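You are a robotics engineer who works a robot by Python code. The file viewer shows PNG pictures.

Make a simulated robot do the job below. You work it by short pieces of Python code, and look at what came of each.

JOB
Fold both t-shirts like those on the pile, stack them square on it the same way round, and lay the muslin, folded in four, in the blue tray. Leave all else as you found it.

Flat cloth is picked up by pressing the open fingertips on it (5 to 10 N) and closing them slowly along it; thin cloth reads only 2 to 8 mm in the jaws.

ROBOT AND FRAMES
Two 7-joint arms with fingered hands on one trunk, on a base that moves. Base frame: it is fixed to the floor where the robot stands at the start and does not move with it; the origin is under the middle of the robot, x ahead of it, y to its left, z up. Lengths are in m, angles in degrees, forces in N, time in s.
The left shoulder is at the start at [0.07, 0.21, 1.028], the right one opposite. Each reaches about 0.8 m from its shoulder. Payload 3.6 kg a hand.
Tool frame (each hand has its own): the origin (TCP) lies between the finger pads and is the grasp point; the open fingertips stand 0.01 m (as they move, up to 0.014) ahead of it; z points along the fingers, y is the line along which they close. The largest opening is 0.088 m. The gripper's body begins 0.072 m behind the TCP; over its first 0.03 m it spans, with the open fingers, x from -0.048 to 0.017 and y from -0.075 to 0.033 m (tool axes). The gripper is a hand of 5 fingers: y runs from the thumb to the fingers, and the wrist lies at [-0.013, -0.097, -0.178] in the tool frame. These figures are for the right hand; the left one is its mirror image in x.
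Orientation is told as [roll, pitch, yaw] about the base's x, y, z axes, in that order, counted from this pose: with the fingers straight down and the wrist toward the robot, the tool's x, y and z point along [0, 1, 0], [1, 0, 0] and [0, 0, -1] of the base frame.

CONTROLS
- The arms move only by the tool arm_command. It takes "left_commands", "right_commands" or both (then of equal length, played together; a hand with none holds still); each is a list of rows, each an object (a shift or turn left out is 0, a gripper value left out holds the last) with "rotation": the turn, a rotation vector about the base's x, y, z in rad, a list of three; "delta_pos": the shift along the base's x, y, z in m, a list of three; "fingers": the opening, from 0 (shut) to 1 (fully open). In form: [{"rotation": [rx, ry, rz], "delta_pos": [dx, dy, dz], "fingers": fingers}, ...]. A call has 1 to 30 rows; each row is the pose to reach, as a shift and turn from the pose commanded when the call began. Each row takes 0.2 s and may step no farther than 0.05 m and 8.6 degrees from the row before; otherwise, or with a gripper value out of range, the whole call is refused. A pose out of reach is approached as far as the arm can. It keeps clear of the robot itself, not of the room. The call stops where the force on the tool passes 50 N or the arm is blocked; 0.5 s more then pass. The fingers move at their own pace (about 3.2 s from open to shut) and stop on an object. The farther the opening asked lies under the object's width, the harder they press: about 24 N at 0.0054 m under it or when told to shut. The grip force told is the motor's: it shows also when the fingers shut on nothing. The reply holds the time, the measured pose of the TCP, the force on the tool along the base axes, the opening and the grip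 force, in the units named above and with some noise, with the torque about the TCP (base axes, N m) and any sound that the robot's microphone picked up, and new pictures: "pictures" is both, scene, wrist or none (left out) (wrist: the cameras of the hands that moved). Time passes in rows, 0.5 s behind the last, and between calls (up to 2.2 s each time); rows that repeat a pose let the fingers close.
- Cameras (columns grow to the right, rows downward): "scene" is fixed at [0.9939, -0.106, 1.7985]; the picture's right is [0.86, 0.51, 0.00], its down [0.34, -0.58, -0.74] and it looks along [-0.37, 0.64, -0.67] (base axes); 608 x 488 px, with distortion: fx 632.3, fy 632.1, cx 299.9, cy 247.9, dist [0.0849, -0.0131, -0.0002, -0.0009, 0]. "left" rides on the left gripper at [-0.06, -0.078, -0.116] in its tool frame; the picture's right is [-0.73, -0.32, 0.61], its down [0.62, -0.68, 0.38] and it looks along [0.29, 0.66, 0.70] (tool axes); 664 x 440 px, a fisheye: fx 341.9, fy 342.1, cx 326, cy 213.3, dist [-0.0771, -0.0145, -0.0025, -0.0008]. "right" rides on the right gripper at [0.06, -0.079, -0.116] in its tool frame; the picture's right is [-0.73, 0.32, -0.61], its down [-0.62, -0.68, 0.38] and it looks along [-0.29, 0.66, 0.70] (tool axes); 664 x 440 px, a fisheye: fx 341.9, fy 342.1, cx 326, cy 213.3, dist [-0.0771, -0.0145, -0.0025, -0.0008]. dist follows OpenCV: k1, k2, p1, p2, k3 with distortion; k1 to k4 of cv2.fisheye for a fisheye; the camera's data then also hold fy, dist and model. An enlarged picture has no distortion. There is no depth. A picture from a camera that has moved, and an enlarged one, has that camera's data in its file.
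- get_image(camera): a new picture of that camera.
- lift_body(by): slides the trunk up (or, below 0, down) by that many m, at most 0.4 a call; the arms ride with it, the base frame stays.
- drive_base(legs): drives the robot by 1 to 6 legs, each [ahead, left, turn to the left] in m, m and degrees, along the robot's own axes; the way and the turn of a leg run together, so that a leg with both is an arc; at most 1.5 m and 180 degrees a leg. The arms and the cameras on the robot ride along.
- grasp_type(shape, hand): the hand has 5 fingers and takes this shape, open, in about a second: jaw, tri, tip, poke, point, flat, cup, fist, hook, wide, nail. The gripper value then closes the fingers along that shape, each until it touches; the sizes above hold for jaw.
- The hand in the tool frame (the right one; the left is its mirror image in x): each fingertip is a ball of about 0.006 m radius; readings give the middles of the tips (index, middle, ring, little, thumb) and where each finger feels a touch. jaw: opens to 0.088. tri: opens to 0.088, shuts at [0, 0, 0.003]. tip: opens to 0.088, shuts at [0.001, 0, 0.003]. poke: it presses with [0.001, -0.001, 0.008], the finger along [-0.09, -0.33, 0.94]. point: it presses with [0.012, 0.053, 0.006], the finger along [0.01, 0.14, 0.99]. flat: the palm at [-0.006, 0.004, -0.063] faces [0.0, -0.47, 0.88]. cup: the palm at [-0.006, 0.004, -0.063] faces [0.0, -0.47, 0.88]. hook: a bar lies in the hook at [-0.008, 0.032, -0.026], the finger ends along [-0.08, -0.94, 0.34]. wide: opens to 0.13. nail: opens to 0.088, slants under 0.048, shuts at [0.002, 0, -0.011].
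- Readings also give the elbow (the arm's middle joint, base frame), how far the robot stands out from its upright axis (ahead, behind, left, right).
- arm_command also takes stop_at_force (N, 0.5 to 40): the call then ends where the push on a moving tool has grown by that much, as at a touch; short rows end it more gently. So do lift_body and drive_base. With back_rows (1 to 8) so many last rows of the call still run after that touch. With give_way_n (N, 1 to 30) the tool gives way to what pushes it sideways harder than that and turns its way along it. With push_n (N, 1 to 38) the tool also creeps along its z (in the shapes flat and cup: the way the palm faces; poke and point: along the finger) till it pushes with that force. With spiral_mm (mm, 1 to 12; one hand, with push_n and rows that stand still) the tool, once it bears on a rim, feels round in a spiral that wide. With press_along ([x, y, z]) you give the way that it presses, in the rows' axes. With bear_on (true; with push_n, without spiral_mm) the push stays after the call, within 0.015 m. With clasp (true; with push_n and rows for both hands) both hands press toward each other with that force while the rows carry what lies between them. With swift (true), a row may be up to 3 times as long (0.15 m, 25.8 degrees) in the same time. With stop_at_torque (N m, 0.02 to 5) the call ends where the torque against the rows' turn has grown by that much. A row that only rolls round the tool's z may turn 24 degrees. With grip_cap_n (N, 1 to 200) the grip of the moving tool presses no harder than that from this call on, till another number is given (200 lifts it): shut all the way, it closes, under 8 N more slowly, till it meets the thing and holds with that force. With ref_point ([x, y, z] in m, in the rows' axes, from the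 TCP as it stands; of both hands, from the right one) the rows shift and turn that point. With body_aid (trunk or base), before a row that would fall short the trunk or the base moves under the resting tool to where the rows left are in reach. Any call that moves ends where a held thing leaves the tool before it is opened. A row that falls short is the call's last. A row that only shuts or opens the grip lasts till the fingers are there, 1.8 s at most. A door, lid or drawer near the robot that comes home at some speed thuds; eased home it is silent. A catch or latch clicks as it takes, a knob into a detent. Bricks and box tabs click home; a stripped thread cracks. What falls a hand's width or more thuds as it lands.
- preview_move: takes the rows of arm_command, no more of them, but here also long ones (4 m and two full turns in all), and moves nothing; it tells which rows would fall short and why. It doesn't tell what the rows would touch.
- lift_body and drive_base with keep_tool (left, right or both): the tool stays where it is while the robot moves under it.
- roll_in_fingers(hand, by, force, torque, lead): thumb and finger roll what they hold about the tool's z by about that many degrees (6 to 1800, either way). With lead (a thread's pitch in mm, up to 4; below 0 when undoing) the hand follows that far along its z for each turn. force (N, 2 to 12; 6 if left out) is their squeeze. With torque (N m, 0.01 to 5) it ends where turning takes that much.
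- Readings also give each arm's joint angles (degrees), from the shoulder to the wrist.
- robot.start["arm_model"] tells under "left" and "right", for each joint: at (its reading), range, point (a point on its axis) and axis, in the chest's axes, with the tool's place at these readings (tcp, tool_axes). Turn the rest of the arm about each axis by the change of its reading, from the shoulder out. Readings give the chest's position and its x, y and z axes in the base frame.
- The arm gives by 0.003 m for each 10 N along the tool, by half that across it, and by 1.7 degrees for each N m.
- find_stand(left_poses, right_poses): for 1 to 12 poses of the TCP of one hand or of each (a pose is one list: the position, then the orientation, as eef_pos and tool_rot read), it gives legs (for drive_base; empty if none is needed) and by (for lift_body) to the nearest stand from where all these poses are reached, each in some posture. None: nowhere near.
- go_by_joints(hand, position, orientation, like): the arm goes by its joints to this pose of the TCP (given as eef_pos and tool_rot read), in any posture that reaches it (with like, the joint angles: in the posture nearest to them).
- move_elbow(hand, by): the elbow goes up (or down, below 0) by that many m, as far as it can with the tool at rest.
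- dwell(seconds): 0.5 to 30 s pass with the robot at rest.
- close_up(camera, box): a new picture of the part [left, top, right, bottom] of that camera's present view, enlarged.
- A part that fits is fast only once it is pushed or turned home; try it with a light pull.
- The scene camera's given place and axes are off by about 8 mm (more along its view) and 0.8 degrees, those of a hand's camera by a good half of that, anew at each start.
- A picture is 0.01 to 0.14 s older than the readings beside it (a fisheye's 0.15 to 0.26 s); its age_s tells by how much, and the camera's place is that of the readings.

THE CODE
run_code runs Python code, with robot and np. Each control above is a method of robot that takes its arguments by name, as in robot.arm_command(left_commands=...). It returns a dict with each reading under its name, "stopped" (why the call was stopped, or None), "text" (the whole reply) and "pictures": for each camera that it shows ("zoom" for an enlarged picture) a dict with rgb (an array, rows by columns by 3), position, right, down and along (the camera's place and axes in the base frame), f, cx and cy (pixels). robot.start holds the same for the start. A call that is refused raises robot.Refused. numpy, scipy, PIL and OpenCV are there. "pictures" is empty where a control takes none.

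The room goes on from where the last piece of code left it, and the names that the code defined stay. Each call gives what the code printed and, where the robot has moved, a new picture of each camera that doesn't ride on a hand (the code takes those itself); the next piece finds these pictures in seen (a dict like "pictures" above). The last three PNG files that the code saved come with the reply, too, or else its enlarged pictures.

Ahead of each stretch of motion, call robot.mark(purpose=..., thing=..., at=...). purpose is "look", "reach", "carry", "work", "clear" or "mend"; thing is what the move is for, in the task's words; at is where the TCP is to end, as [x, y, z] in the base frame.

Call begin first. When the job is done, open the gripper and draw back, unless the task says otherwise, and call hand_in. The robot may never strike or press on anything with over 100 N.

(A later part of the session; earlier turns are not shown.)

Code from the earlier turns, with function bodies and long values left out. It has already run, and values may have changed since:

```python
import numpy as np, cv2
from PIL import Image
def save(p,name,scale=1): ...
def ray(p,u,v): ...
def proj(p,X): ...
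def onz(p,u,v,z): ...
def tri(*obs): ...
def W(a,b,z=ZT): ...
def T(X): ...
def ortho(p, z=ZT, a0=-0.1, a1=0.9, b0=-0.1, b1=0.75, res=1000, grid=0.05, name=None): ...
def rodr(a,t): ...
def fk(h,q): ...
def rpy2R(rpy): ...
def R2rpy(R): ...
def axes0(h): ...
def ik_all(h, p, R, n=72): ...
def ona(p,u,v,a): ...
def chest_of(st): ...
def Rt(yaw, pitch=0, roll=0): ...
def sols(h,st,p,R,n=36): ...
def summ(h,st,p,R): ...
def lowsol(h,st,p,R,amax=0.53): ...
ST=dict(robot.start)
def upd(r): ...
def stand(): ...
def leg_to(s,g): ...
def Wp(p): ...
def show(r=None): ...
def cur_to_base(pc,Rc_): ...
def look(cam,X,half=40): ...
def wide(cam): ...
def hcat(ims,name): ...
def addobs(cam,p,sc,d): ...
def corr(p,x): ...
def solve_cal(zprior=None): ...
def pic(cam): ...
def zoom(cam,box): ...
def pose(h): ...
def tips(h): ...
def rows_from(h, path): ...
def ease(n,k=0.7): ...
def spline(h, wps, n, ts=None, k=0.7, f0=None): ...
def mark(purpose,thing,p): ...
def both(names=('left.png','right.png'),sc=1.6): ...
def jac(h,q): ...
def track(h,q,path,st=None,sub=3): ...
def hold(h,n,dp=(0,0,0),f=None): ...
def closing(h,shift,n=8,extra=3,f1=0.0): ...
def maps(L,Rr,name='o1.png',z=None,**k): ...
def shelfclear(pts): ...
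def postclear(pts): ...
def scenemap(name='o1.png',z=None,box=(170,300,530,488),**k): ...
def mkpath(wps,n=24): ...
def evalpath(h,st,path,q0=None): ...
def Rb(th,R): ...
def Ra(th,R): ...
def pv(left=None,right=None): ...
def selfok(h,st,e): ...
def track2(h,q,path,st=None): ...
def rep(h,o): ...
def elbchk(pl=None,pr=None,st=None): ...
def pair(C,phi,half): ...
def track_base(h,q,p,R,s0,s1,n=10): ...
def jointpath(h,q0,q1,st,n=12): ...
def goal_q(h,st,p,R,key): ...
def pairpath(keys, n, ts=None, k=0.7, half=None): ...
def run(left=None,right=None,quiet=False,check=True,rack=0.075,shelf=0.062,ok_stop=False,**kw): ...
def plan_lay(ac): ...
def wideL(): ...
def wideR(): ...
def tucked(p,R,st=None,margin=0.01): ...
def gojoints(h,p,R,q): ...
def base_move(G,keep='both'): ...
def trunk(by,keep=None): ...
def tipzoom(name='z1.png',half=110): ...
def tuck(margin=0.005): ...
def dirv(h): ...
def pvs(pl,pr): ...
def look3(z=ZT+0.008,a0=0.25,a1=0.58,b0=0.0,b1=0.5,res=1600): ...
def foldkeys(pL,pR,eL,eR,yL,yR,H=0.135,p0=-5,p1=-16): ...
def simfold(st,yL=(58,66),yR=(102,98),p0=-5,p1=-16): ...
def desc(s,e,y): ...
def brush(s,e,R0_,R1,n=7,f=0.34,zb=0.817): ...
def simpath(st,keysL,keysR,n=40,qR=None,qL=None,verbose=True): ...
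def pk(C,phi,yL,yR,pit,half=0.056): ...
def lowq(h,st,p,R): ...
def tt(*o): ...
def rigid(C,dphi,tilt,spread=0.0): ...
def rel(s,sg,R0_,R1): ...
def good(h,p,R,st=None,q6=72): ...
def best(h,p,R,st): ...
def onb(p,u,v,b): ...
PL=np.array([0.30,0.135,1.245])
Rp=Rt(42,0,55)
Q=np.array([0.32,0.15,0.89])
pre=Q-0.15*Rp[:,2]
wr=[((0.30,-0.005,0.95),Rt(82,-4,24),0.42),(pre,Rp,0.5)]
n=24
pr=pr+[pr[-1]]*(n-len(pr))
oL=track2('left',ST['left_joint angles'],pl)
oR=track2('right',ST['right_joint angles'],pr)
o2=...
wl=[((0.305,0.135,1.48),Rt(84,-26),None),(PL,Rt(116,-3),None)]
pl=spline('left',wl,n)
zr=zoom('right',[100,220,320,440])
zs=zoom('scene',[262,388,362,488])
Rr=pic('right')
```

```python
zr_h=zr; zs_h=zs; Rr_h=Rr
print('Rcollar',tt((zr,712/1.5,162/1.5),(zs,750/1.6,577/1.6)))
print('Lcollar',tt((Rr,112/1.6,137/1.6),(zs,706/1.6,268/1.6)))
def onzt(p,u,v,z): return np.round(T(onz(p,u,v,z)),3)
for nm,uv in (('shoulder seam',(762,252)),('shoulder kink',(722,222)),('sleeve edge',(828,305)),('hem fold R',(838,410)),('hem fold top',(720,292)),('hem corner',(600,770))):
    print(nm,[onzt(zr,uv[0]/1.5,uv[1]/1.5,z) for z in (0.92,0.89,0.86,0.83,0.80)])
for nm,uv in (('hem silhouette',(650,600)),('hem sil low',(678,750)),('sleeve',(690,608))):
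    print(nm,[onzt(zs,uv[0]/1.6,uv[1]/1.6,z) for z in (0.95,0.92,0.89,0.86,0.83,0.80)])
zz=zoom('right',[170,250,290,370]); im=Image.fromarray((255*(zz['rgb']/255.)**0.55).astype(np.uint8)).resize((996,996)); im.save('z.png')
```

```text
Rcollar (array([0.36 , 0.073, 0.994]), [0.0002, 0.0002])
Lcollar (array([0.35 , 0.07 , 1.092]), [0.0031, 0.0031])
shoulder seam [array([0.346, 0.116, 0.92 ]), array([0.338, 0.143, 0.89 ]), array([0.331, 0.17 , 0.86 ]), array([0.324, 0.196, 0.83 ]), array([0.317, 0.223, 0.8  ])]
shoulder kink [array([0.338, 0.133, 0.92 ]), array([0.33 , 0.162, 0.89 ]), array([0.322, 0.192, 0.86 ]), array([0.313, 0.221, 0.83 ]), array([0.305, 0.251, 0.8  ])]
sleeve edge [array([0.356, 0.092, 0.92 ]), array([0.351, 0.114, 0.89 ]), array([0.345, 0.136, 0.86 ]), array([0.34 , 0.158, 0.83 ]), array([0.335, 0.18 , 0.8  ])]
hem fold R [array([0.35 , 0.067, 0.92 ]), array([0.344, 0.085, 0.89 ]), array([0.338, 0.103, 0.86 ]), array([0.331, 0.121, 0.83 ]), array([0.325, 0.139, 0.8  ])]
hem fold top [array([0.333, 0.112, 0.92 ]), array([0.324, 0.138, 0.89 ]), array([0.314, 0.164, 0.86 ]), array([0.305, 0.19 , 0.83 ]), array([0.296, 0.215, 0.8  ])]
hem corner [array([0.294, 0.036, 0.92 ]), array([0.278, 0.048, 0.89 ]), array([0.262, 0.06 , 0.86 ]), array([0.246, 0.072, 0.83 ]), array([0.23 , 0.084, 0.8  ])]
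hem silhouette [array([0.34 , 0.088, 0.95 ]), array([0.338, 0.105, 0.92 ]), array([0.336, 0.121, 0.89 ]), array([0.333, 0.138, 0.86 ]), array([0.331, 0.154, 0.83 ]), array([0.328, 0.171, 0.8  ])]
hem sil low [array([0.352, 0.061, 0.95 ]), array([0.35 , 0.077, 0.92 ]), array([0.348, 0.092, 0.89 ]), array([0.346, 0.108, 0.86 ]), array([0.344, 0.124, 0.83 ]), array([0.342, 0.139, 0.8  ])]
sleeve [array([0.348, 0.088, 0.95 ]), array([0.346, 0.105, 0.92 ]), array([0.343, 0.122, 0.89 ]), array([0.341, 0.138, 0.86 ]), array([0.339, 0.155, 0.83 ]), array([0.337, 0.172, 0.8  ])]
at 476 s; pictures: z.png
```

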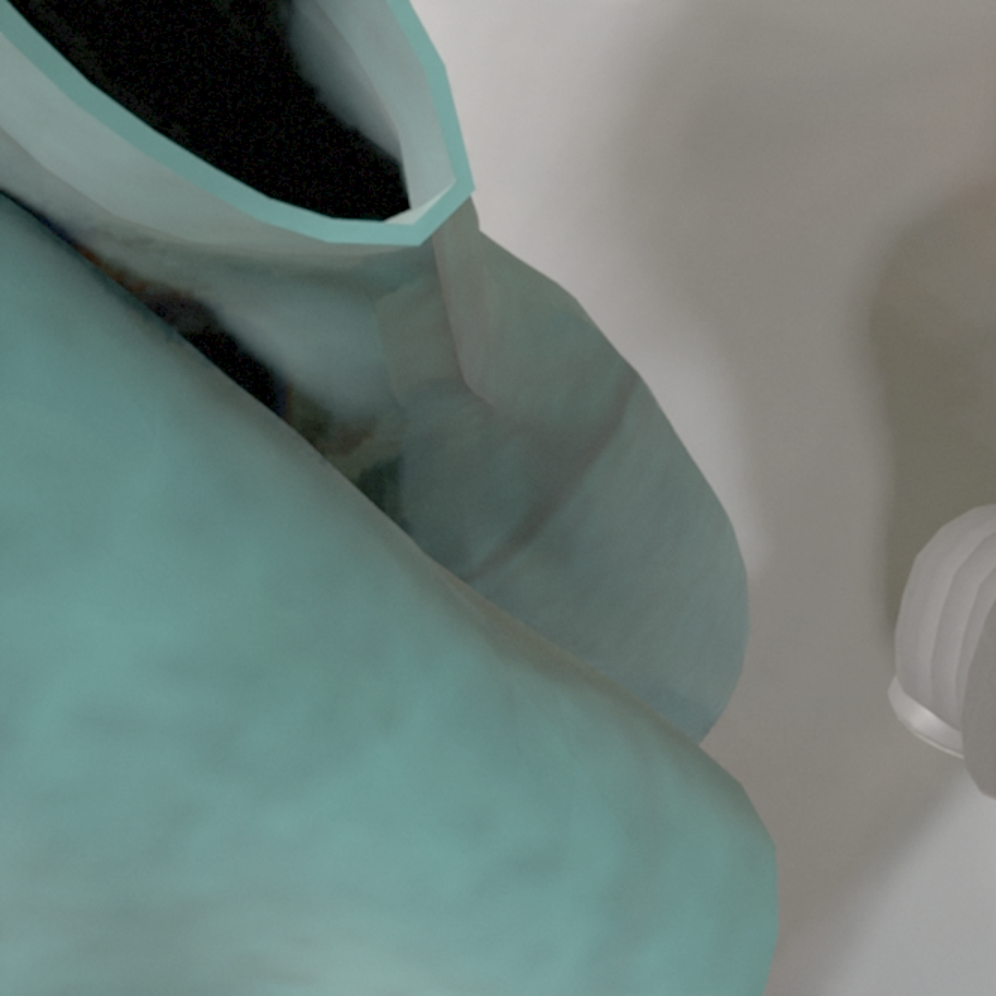

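```python
Rp=Rt(56,0,62); Q=np.array([0.345,0.120,0.925]); pre=Q-0.062*Rp[:,2]+0.006*Rp[:,1]; print(pre)
pr=spline('right',[((0.412,0.078,0.965),Rt(50,0,59),0.42),(pre,Rp,0.34)],7)
mark('reach','teal t-shirt (right shoulder)',Q)
run(right=pr)
Rr=pic('right'); zr=zoom('right',[170,190,370,390]); zs=zoom('scene',[292,388,392,488])
def bright(p,name,sc=1.5,g=0.65): Image.fromarray((255*(p['rgb']/255.)**g).astype(np.uint8)).resize((int(p['rgb'].shape[1]*sc),int(p['rgb'].shape[0]*sc)),Image.LANCZOS).save(name)
bright(zr,'z.png'); bright(zs,'s.png',1.6); save(Rr,'r.png',1.6); print(np.round(T(zr['position']),3)); print(np.round(tips('right'),3))
```

```text
[0.39373895 0.09436247 0.95410724]
stopped: None t 477.9
left [0.2998 0.1324 1.2457] [  0.2  -3.2 115.9] F [-0.2  0.3 -0.1] w 0.0009 g 23.5 elb [ 0.08 -0.1   1.48] q [ 109  -15 -116   60   82  -81  103]
right [0.3945 0.0945 0.954 ] [62.4  0.  55.9] F [ 3.1 -2.3 -0.1] w 0.0296 g 0.1 elb [ 0.53 -0.35  1.13] q [  5  31 -26  81  29  -6  75]
stand [ 0.172 -0.458 87.6    1.396] out [0.62, 0.27, 0.27, 0.43]
[ 0.414 -0.006  1.058]
[[0.402 0.115 0.956]
 [0.408 0.111 0.945]
 [0.416 0.107 0.933]
 [0.429 0.1   0.927]
 [0.38  0.078 0.953]]
at 478 s; pictures: scene, z.png, s.png, r.png
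```

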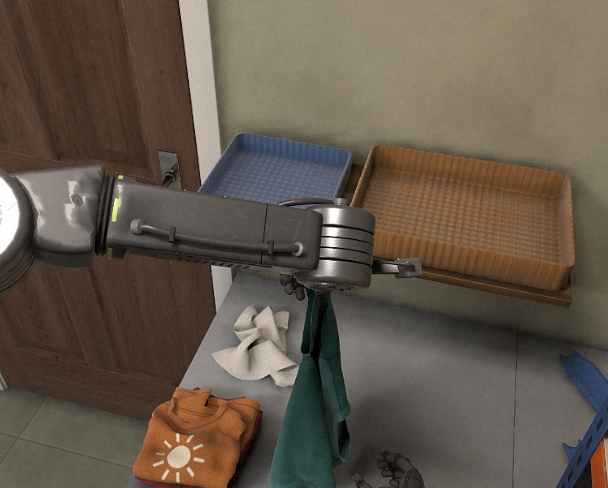

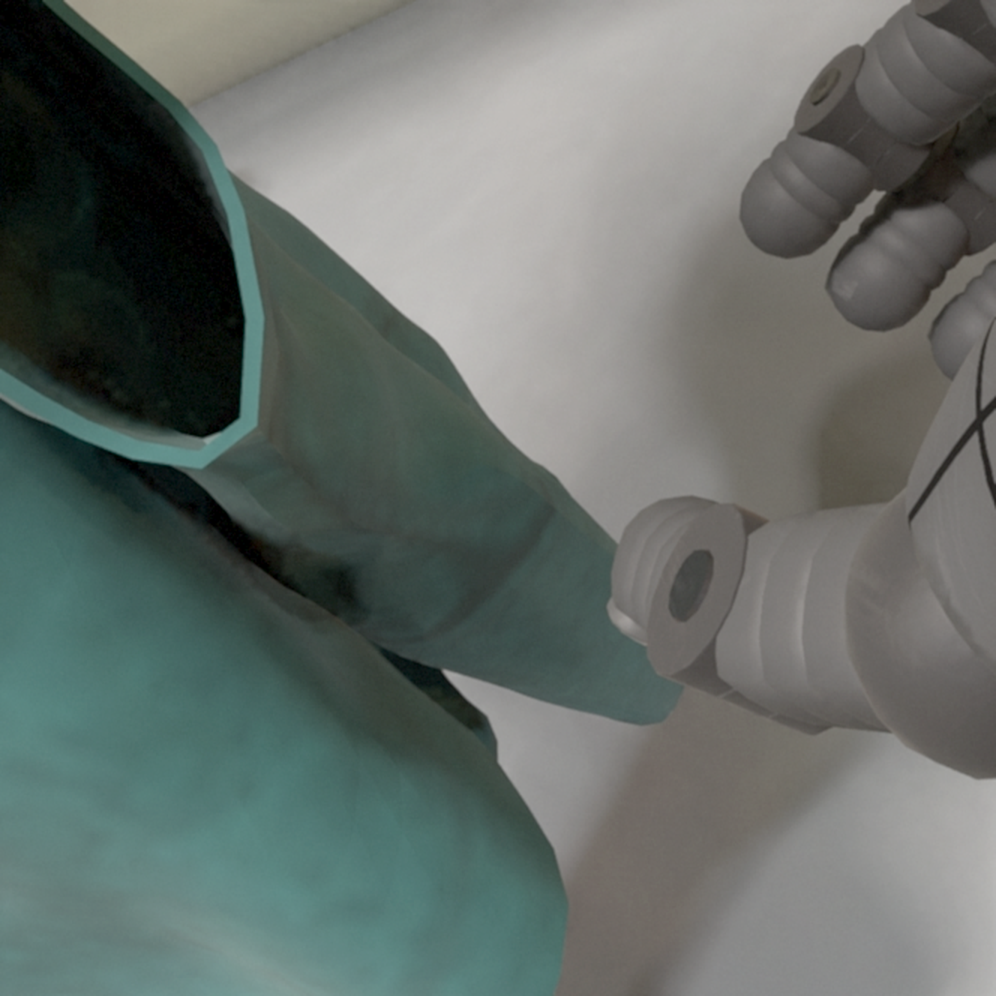

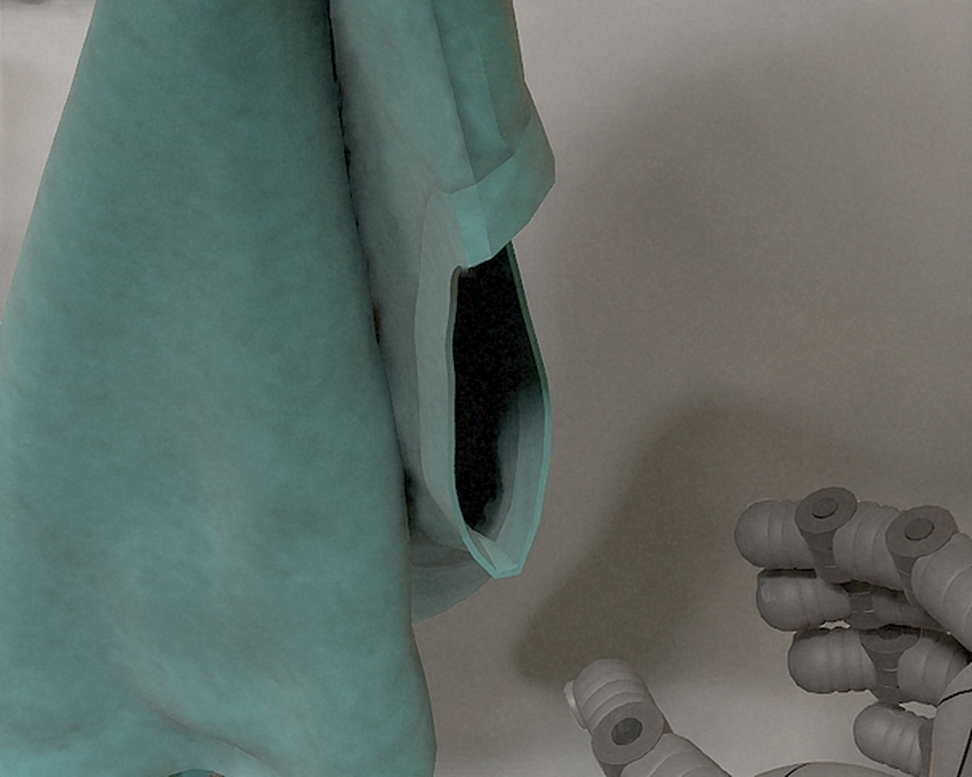

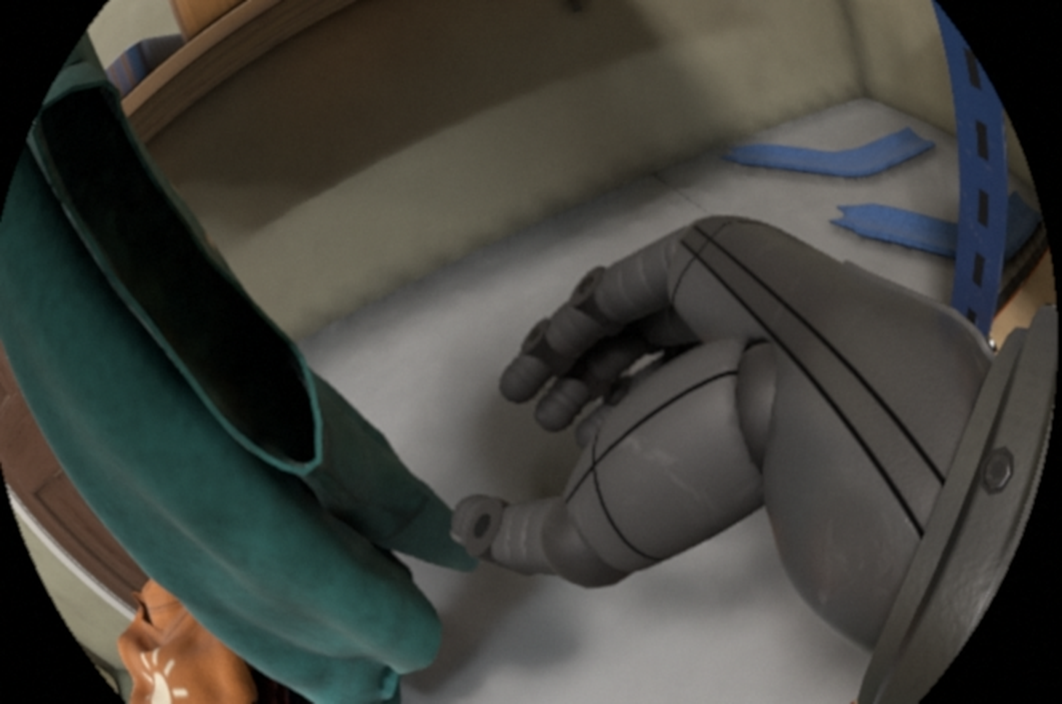

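```python
for nm,a_,b_ in (('collar tip',(445,215),(228,442)),('kink',(475,388),(350,520)),('seam/edge',(600,440),(510,562)),('seam right',(637,378),(555,508)),('seam left',(470,578),(425,638))):
    print(nm,tt((zz,a_[0]/1.5,a_[1]/1.5),(zr,b_[0]/1.5,b_[1]/1.5)))
for nm,uv in (('seam/edge',(510,562)),('tip',(660,722)),('hemfold a',(350,625)),('hemfold b',(500,765)),('hemfold c',(568,905))):
    print(nm,[onzt(zr,uv[0]/1.5,uv[1]/1.5,z) for z in (0.95,0.92,0.89,0.86,0.83,0.80)])
print(np.round(proj(zs,Wp(tips('right')[4]))*1.6), np.round(proj(zs,Wp(tips('right')[0]))*1.6), np.round(proj(zr,Wp(tips('right')[4]))*1.5),np.round(proj(zr,Wp(tips('right')[0]))*1.5))
```

```text
collar tip (array([0.361, 0.073, 0.995]), [0.0002, 0.0002])
kink (array([0.351, 0.092, 0.963]), [0.0008, 0.0008])
seam/edge (array([0.351, 0.111, 0.928]), [0.0004, 0.0004])
seam right (array([0.354, 0.123, 0.92 ]), [0.0, 0.0])
seam left (array([0.334, 0.113, 0.919]), [0.0001, 0.0001])
seam/edge [array([0.362, 0.09 , 0.95 ]), array([0.347, 0.117, 0.92 ]), array([0.333, 0.144, 0.89 ]), array([0.318, 0.171, 0.86 ]), array([0.304, 0.198, 0.83 ]), array([0.289, 0.225, 0.8  ])]
tip [array([0.375, 0.066, 0.95 ]), array([0.365, 0.086, 0.92 ]), array([0.354, 0.106, 0.89 ]), array([0.343, 0.126, 0.86 ]), array([0.332, 0.146, 0.83 ]), array([0.322, 0.166, 0.8  ])]
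hemfold a [array([0.343, 0.092, 0.95 ]), array([0.323, 0.119, 0.92 ]), array([0.303, 0.146, 0.89 ]), array([0.284, 0.173, 0.86 ]), array([0.264, 0.201, 0.83 ]), array([0.244, 0.228, 0.8  ])]
hemfold b [array([0.359, 0.069, 0.95 ]), array([0.344, 0.09 , 0.92 ]), array([0.329, 0.11 , 0.89 ]), array([0.314, 0.131, 0.86 ]), array([0.299, 0.152, 0.83 ]), array([0.284, 0.172, 0.8  ])]
hemfold c [array([0.365, 0.054, 0.95 ]), array([0.351, 0.07 , 0.92 ]), array([0.338, 0.087, 0.89 ]), array([0.324, 0.104, 0.86 ]), array([0.31, 0.12, 0.83]), array([0.297, 0.137, 0.8  ])]
[616. 697.] [771. 539.] [675. 572.] [781. 223.]
at 478 s; pictures: none, as the robot has not moved
```

```python
tuck()
Rp=Rt(52,0,62); G=np.array([0.3425,0.1305,0.911])
pr=spline('right',[(G-0.04*Rp[:,2]+0.002*Rp[:,1],Rp,0.36),(G,Rp,0.36)],8)
rep('right',track2('right',ST['right_joint angles'],pr)); print(pvs(None,pr))
```

```text
tuck: now [ 0.535 -0.355  1.13 ] lowest [ 0.405 -0.353  1.092] innermost [ 0.405 -0.353  1.092]
stopped: None t 479.4
left [0.2997 0.1326 1.2457] [  0.2  -3.2 115.9] F [0.1 0.5 0.4] w 0.0009 g 23.9 elb [ 0.08 -0.1   1.48] q [ 109  -15 -116   60   82  -81  103]
right [0.3943 0.0944 0.9538] [62.3  0.1 55.8] F [ 2.7 -1.8  0.2] w 0.0292 g 0.1 elb [ 0.45 -0.36  1.1 ] q [  0  12  -1  81  64 -22  16]
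stand [ 0.172 -0.458 87.6    1.397] out [0.62, 0.27, 0.27, 0.35]
  right shelf 0.356 rack 0.165 q6 -22 q4 61..78 flags [] end [ 11   7 -10  61  73  -8   6] [ 0.42 -0.31  1.1 ]
every row is in reach
at 480 s; pictures: scene
```

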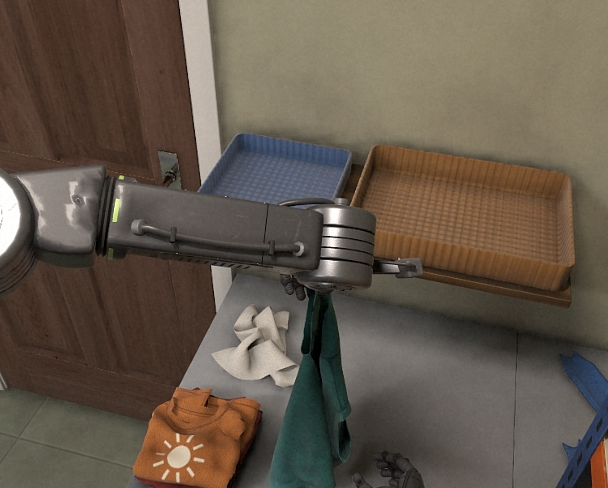

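```python
run(right=pr)
Rr=pic('right'); zr2=zoom('right',[200,170,400,370]); zs=zoom('scene',[292,388,392,488])
bright(zr2,'z.png'); bright(zs,'s.png',1.6); save(Rr,'r.png',1.6); print(np.round(tips('right'),3))
```

```text
stopped: None t 482.1
left [0.2995 0.1327 1.246 ] [  0.2  -3.2 115.9] F [ 0.   0.5 -0.2] w 0.0009 g 24.1 elb [ 0.08 -0.1   1.48] q [ 109  -15 -116   60   82  -81  103]
right [0.3424 0.1302 0.9108] [62.1 -0.1 52.2] F [ 3.1 -2.   0.8] w 0.0303 g 0.0 elb [ 0.43 -0.32  1.1 ] q [  9  10 -14  64  67  -6  15]
stand [ 0.172 -0.458 87.6    1.397] out [0.62, 0.27, 0.27, 0.32]
[[0.351 0.151 0.914]
 [0.357 0.146 0.901]
 [0.365 0.141 0.89 ]
 [0.377 0.133 0.884]
 [0.327 0.115 0.909]]
at 483 s; pictures: scene, z.png, s.png, r.png
```

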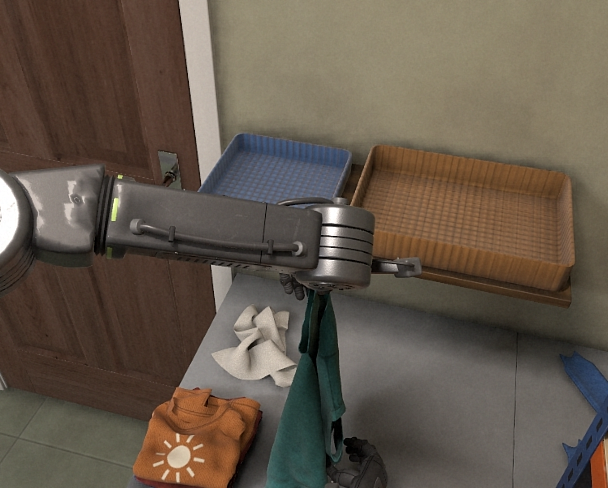

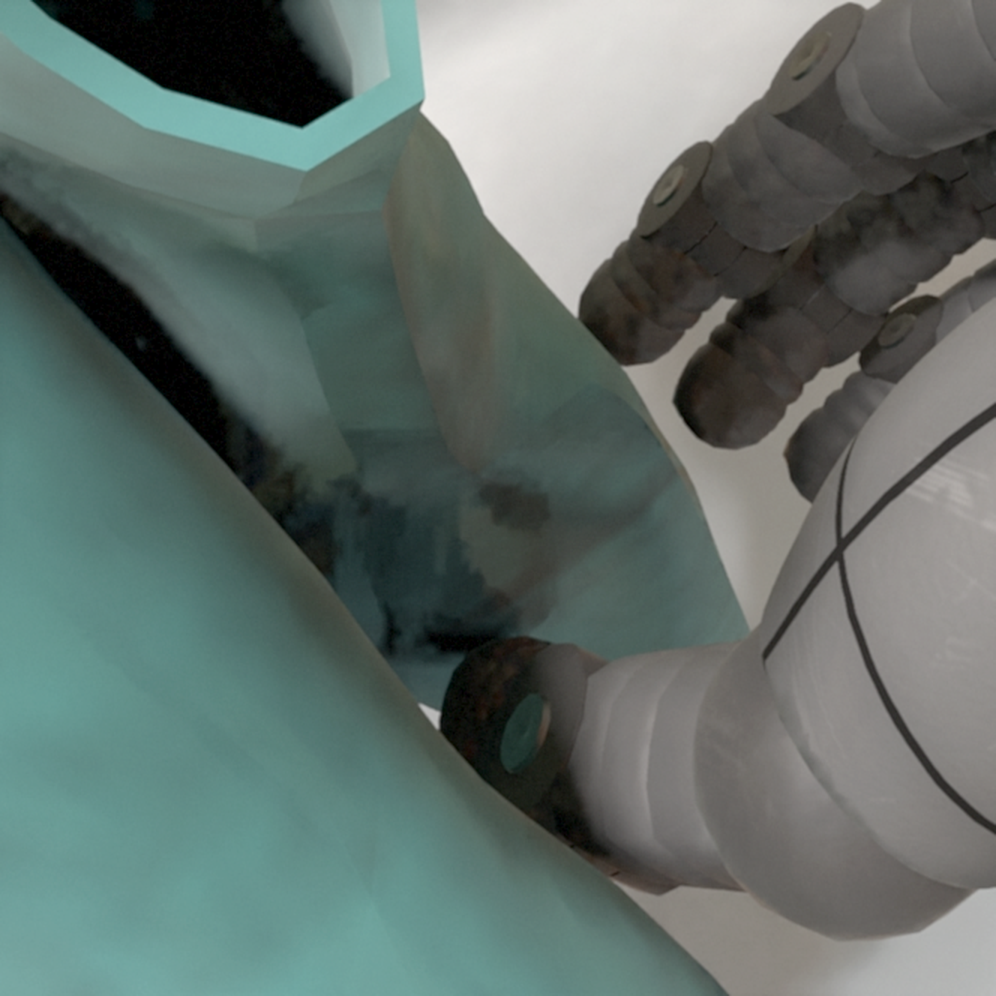

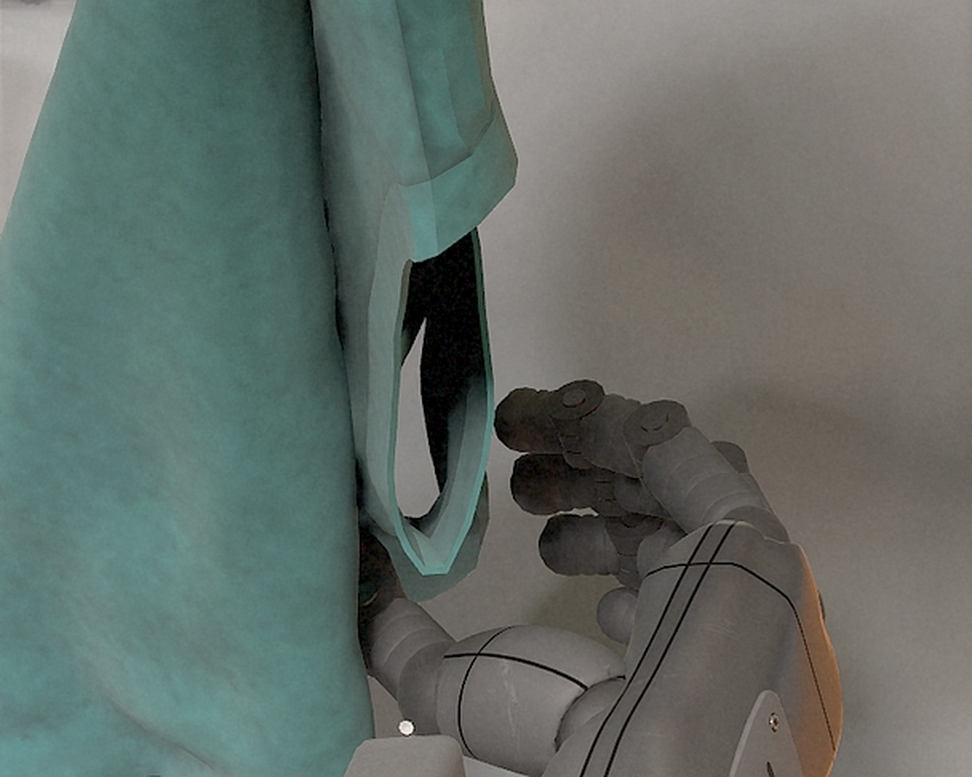

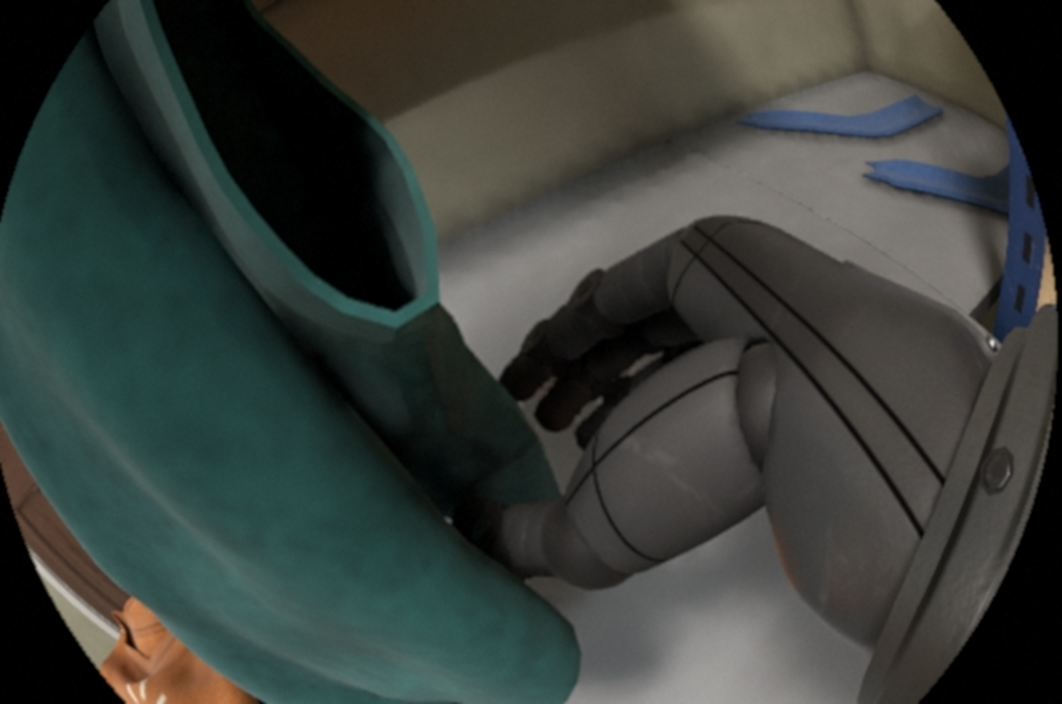

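```python
print('collar',tt((zr2,360/1.5,135/1.5),(zs,434/1.6,573/1.6)))
print('apex',[onzt(zr2,610/1.5,520/1.5,z) for z in (0.935,0.928,0.92)])
p0,Rn=pose('right')
pr=closing('right',0.011*Rn[:,2]-0.002*Rn[:,1],n=7,extra=3)
pr=[(p0+(0.011*Rn[:,2]-0.002*Rn[:,1])*min(1,(i+1)/3),None,x[2]) for i,x in enumerate(pr)]
mark('work','teal t-shirt (pinch the right shoulder)',pr[-1][0])
run(right=pr,ok_stop=True)
Rr=pic('right'); zr2=zoom('right',[200,170,400,370]); zs=zoom('scene',[292,388,392,488])
bright(zr2,'z.png'); bright(zs,'s.png',1.6); print(np.round(tips('right'),3))
```

```text
collar (array([0.348, 0.071, 0.992]), [0.0013, 0.0013])
apex [array([0.345, 0.106, 0.935]), array([0.344, 0.112, 0.928]), array([0.343, 0.12 , 0.92 ])]
stopped: None t 485.8
left [0.2993 0.1329 1.246 ] [  0.2  -3.2 115.9] F [-0.2  0.3  0. ] w 0.0009 g 24.0 elb [ 0.08 -0.1   1.48] q [ 109  -15 -116   60   82  -81  103]
right [0.3338 0.1345 0.905 ] [62.1  0.  52.2] F [ 3.3 -2.   1.5] w 0.006 g 24.2 elb [ 0.44 -0.31  1.1 ] q [ 11  11 -18  62  71  -3  15]
stand [ 0.172 -0.458 87.6    1.397] out [0.62, 0.27, 0.27, 0.32]
[[0.335 0.147 0.91 ]
 [0.34  0.14  0.895]
 [0.345 0.132 0.884]
 [0.357 0.123 0.878]
 [0.334 0.135 0.908]]
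at 486 s; pictures: scene, z.png, s.png
```

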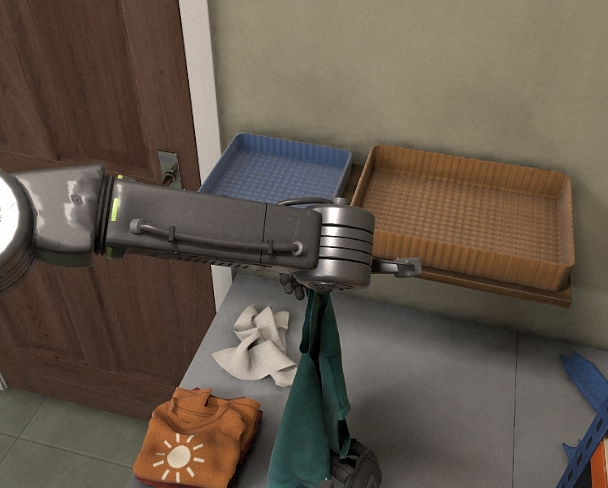

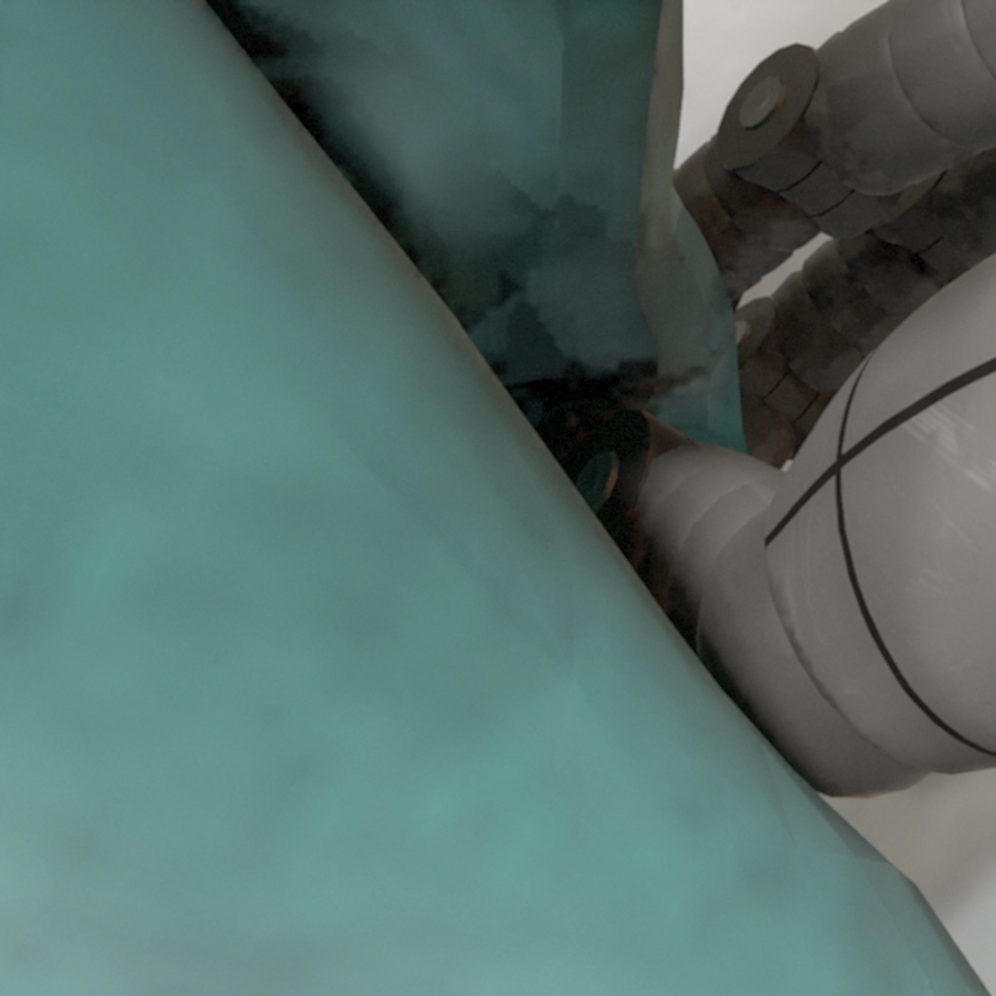

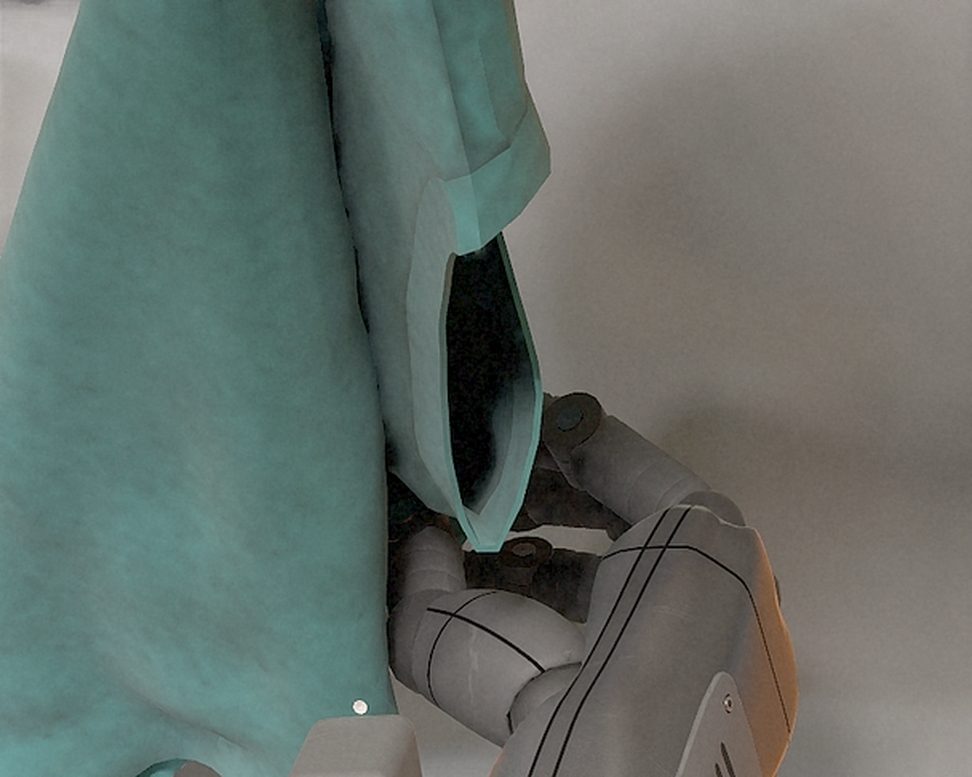

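```python
def jp_report(h,q1,other):
    o=jointpath(h,ST[h+'_joint angles'],q1,stand())
    for x in o[::max(1,len(o)//8)]+[o[-1]]:
        print(np.round(x[0]).astype(int),'tcp',np.round(x[1][-1],3),'elb',np.round(x[1][3],2),'d %.3f rack %.3f'%(np.linalg.norm(x[1][-1]-other),postclear(x[1])))
GRp=np.array([0.505,0.05,1.155]); GRR=Rt(80,-32,0)
x=tucked(GRp,GRR); print(np.round(x[1]),np.round(x[2],3))
jp_report('right',x[1],pose('left')[0])
```

```text
[  3.   3.  17. 126.  11. -61.  -7.] [ 0.413 -0.358  1.092]
right joint path tcp [[0.34, 0.13, 0.91], [0.32, 0.14, 0.97], [0.33, 0.14, 1.02], [0.36, 0.13, 1.06], [0.41, 0.11, 1.1], [0.47, 0.07, 1.14]]
  right shelf 0.319 rack 0.145 q6 -61 q4 62..126 flags [] end [  3   3  17 126  11 -61  -7] [ 0.41 -0.36  1.09]
[ 11  11 -18  62  71  -3  15] tcp [ 0.395 -0.001  0.959] elb [ 0.44 -0.31  1.1 ] d 0.331 rack 0.180
[ 11  10 -15  67  66  -8  13] tcp [0.393 0.007 0.986] elb [ 0.44 -0.32  1.1 ] d 0.303 rack 0.182
[ 10   9 -12  73  60 -14  11] tcp [0.394 0.012 1.014] elb [ 0.43 -0.32  1.1 ] d 0.278 rack 0.184
[  9   9  -9  79  55 -19   9] tcp [0.398 0.015 1.042] elb [ 0.43 -0.32  1.1 ] d 0.256 rack 0.187
[  8   8  -5  85  49 -24   7] tcp [0.405 0.014 1.069] elb [ 0.43 -0.33  1.1 ] d 0.238 rack 0.189
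[  7   7  -2  91  44 -29   5] tcp [0.415 0.011 1.096] elb [ 0.43 -0.33  1.1 ] d 0.225 rack 0.187
[  7   7   1  97  38 -35   3] tcp [0.426 0.004 1.122] elb [ 0.42 -0.34  1.1 ] d 0.219 rack 0.178
[  6   6   4 103  33 -40   1] tcp [ 0.44  -0.005  1.146] elb [ 0.42 -0.34  1.1 ] d 0.221 rack 0.167
[  5   5   7 108  27 -45  -1] tcp [ 0.454 -0.018  1.17 ] elb [ 0.42 -0.34  1.09] d 0.229 rack 0.160
[  4   4  10 114  22 -50  -3] tcp [ 0.468 -0.034  1.193] elb [ 0.42 -0.35  1.09] d 0.244 rack 0.154
[  3   4  14 120  16 -56  -5] tcp [ 0.483 -0.053  1.214] elb [ 0.41 -0.35  1.09] d 0.264 rack 0.147
[  3   3  17 126  11 -61  -7] tcp [ 0.497 -0.076  1.235] elb [ 0.41 -0.36  1.09] d 0.287 rack 0.145
[  3   3  17 126  11 -61  -7] tcp [ 0.497 -0.076  1.235] elb [ 0.41 -0.36  1.09] d 0.287 rack 0.145
at 486 s; pictures: none, as the robot has not moved
```

```python
pr=spline('right',[((0.375,0.118,0.925),Rt(54,-4,54),None),((0.415,0.10,0.985),Rt(58,-12,42),None)],11)
pl=spline('left',[((0.235,0.105,1.225),Rt(100,-10),None)],11)
print([round(float(np.linalg.norm(a[0]-b[0])),3) for a,b in zip(pl,pr)])
oR=track2('right',ST['right_joint angles'],pr); rep('right',oR); rep('left',track2('left',ST['left_joint angles'],pl))
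mark('carry','teal t-shirt (spread it between the hands)',pr[-1][0])
run(left=pl,right=pr)
L,Rr=both(names=('l.png','r.png'))
```

```text
[0.341, 0.339, 0.335, 0.331, 0.327, 0.322, 0.316, 0.311, 0.306, 0.302, 0.3]
  right shelf 0.355 rack 0.160 q6 -34 q4 60..92 flags [] end [  2   4   7  92  26 -34  22] [ 0.41 -0.36  1.09]
  left shelf 0.333 rack 0.289 q6 -80 q4 59..93 flags [] end [ 115    2 -122   93   66  -70  112] [-0.01 -0.1   1.51]
stopped: None t 489.4
left [0.2349 0.1047 1.2255] [ -0.2  -9.7 100.2] F [-0.1  0.8 -0.4] w 0.0009 g 24.4 elb [-0.01 -0.09  1.52] q [ 116    2 -122   95   67  -71  113]
right [0.4139 0.0998 0.9859] [ 41.8 -12.   58. ] F [ 2.3 -1.1 -0.9] w 0.001 g 24.1 elb [ 0.45 -0.36  1.1 ] q [  0  12  -1  94  21 -31  38]
stand [ 0.172 -0.458 87.6    1.397] out [0.59, 0.27, 0.28, 0.33]
at 490 s; pictures: scene, l.png, r.png
```

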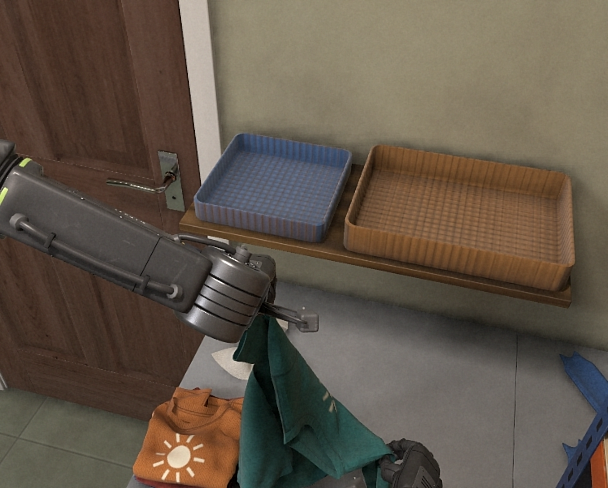

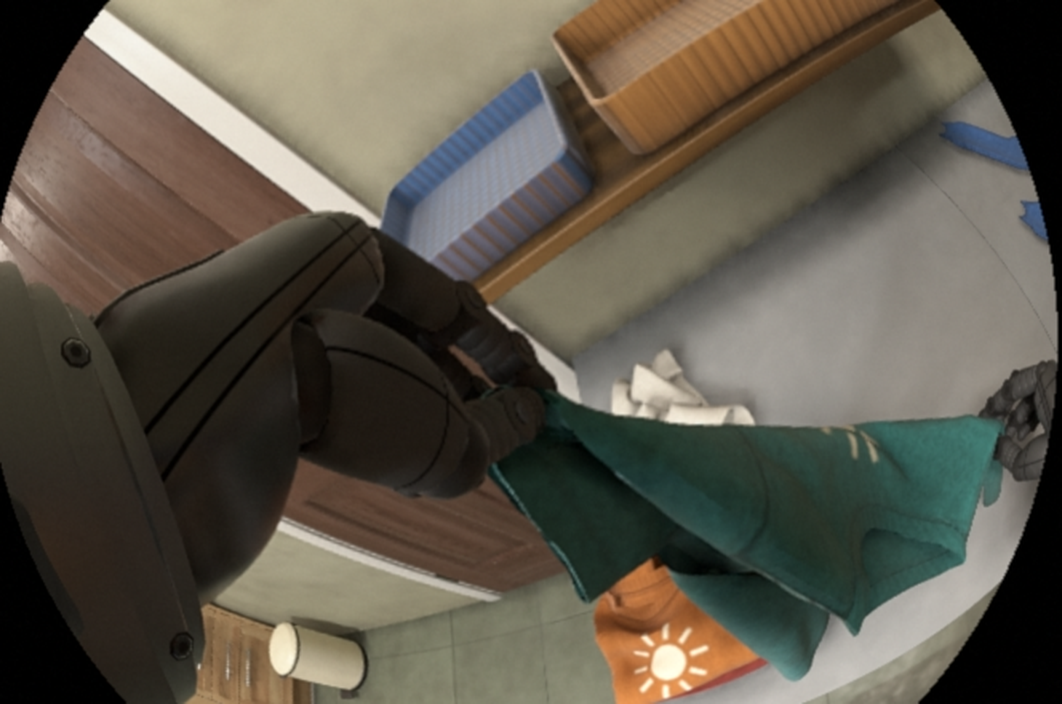

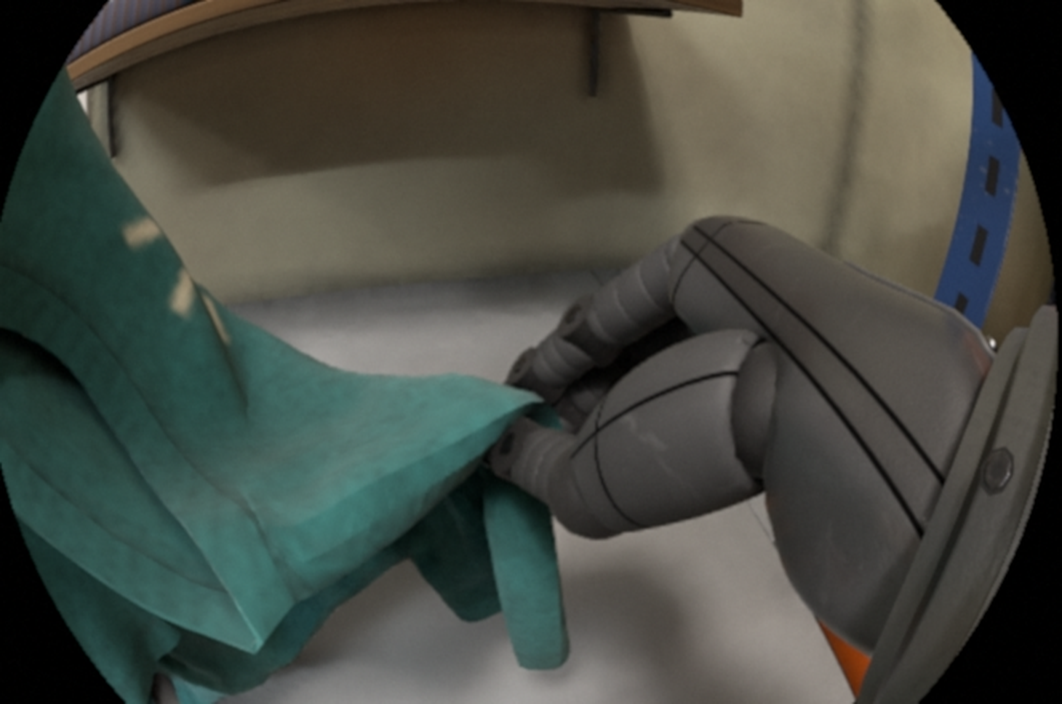

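```python
x=tucked(GRp,GRR)
o=jointpath('right',ST['right_joint angles'],x[1],stand()); print([round(float(np.linalg.norm(y[4]-pose('left')[0])),3) for y in o])
# alternative: rows for both hands
GLp=np.array([0.18,0.05,1.135])
pr=spline('right',[((0.465,0.075,1.08),Rt(68,-26,20),None),(GRp,GRR,None)],14); pl=spline('left',[(GLp,Rt(75,-20,0),None)],14)
oR=track2('right',ST['right_joint angles'],pr); rep('right',oR); print([np.round(y[1][3][0],2) for y in oR]); rep('left',track2('left',ST['left_joint angles'],pl))
print([round(float(np.linalg.norm(a[0]-b[0])),3) for a,b in zip(pl,pr)])
```

```text
right joint path tcp [[0.42, 0.09, 0.99], [0.43, 0.09, 1.02], [0.44, 0.09, 1.05], [0.46, 0.09, 1.09], [0.48, 0.08, 1.11], [0.5, 0.06, 1.14]]
  right shelf 0.361 rack 0.139 q6 -61 q4 94..126 flags [] end [  2   3  17 126  11 -61  -7] [ 0.41 -0.36  1.09]
[0.3, 0.29, 0.281, 0.274, 0.268, 0.265, 0.264, 0.265, 0.267, 0.272, 0.278, 0.285]
  right shelf 0.356 rack 0.078 q6 -56 q4 93..126 flags [] end [ -2  30   2 126   6 -56  26] [ 0.54 -0.39  1.13]
[np.float64(0.45), np.float64(0.45), np.float64(0.46), np.float64(0.46), np.float64(0.47), np.float64(0.47), np.float64(0.48), np.float64(0.49), np.float64(0.5), np.float64(0.51), np.float64(0.52), np.float64(0.53), np.float64(0.54), np.float64(0.54)]
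  left shelf 0.356 rack 0.384 q6 -69 q4 94..119 flags [] end [ 109   14 -137  119   19  -64  129] [-0.08 -0.09  1.48]
[0.296, 0.29, 0.285, 0.279, 0.275, 0.274, 0.275, 0.279, 0.286, 0.295, 0.304, 0.313, 0.321, 0.326]
at 490 s; pictures: none, as the robot has not moved
```

```python
mark('carry','teal t-shirt (spread it between the hands)',GRp)
gojoints('right',GRp,GRR,x[1])
pl=spline('left',[((0.18,0.055,1.135),Rt(72,-20,0),None)],10)
run(left=pl)
L,Rr=both(names=('l.png','r.png')); print(np.linalg.norm(pose('left')[0]-pose('right')[0]))
```

```text
right joint path tcp [[0.42, 0.09, 0.99], [0.43, 0.09, 1.02], [0.44, 0.09, 1.05], [0.46, 0.09, 1.09], [0.48, 0.08, 1.11], [0.5, 0.06, 1.14]]
  right shelf 0.361 rack 0.139 q6 -61 q4 94..126 flags [] end [  2   3  17 126  11 -61  -7] [ 0.41 -0.36  1.09]
stopped: None t 491.7
left [0.2348 0.105  1.2255] [ -0.2  -9.6 100.2] F [-0.3  0.6 -0.2] w 0.0009 g 23.9 elb [-0.01 -0.09  1.52] q [ 116    2 -121   94   67  -71  113]
right [0.5051 0.0501 1.1548] [ -0.1 -31.7  80.3] F [ 0.4 -1.2 -1.5] w 0.0009 g 24.0 elb [ 0.42 -0.36  1.09] q [  1   4  17 128  12 -61  -6]
stand [ 0.172 -0.458 87.6    1.397] out [0.59, 0.27, 0.28, 0.36]
stopped: None t 495.3
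left [0.1803 0.0551 1.1341] [ -0.1 -20.4  71.8] F [-0.6  1.2 -1.3] w 0.0009 g 23.6 elb [-0.12 -0.08  1.44] q [ 102   22 -129  120   16  -65  117]
right [0.5045 0.0501 1.1551] [ -0.1 -31.8  80.3] F [ 1.4 -1.  -0.4] w 0.0009 g 23.8 elb [ 0.42 -0.36  1.09] q [  1   4  17 128  12 -62  -5]
stand [ 0.172 -0.458 87.6    1.395] out [0.54, 0.27, 0.37, 0.36]
0.3249178973217695
at 496 s; pictures: scene, l.png, r.png
```

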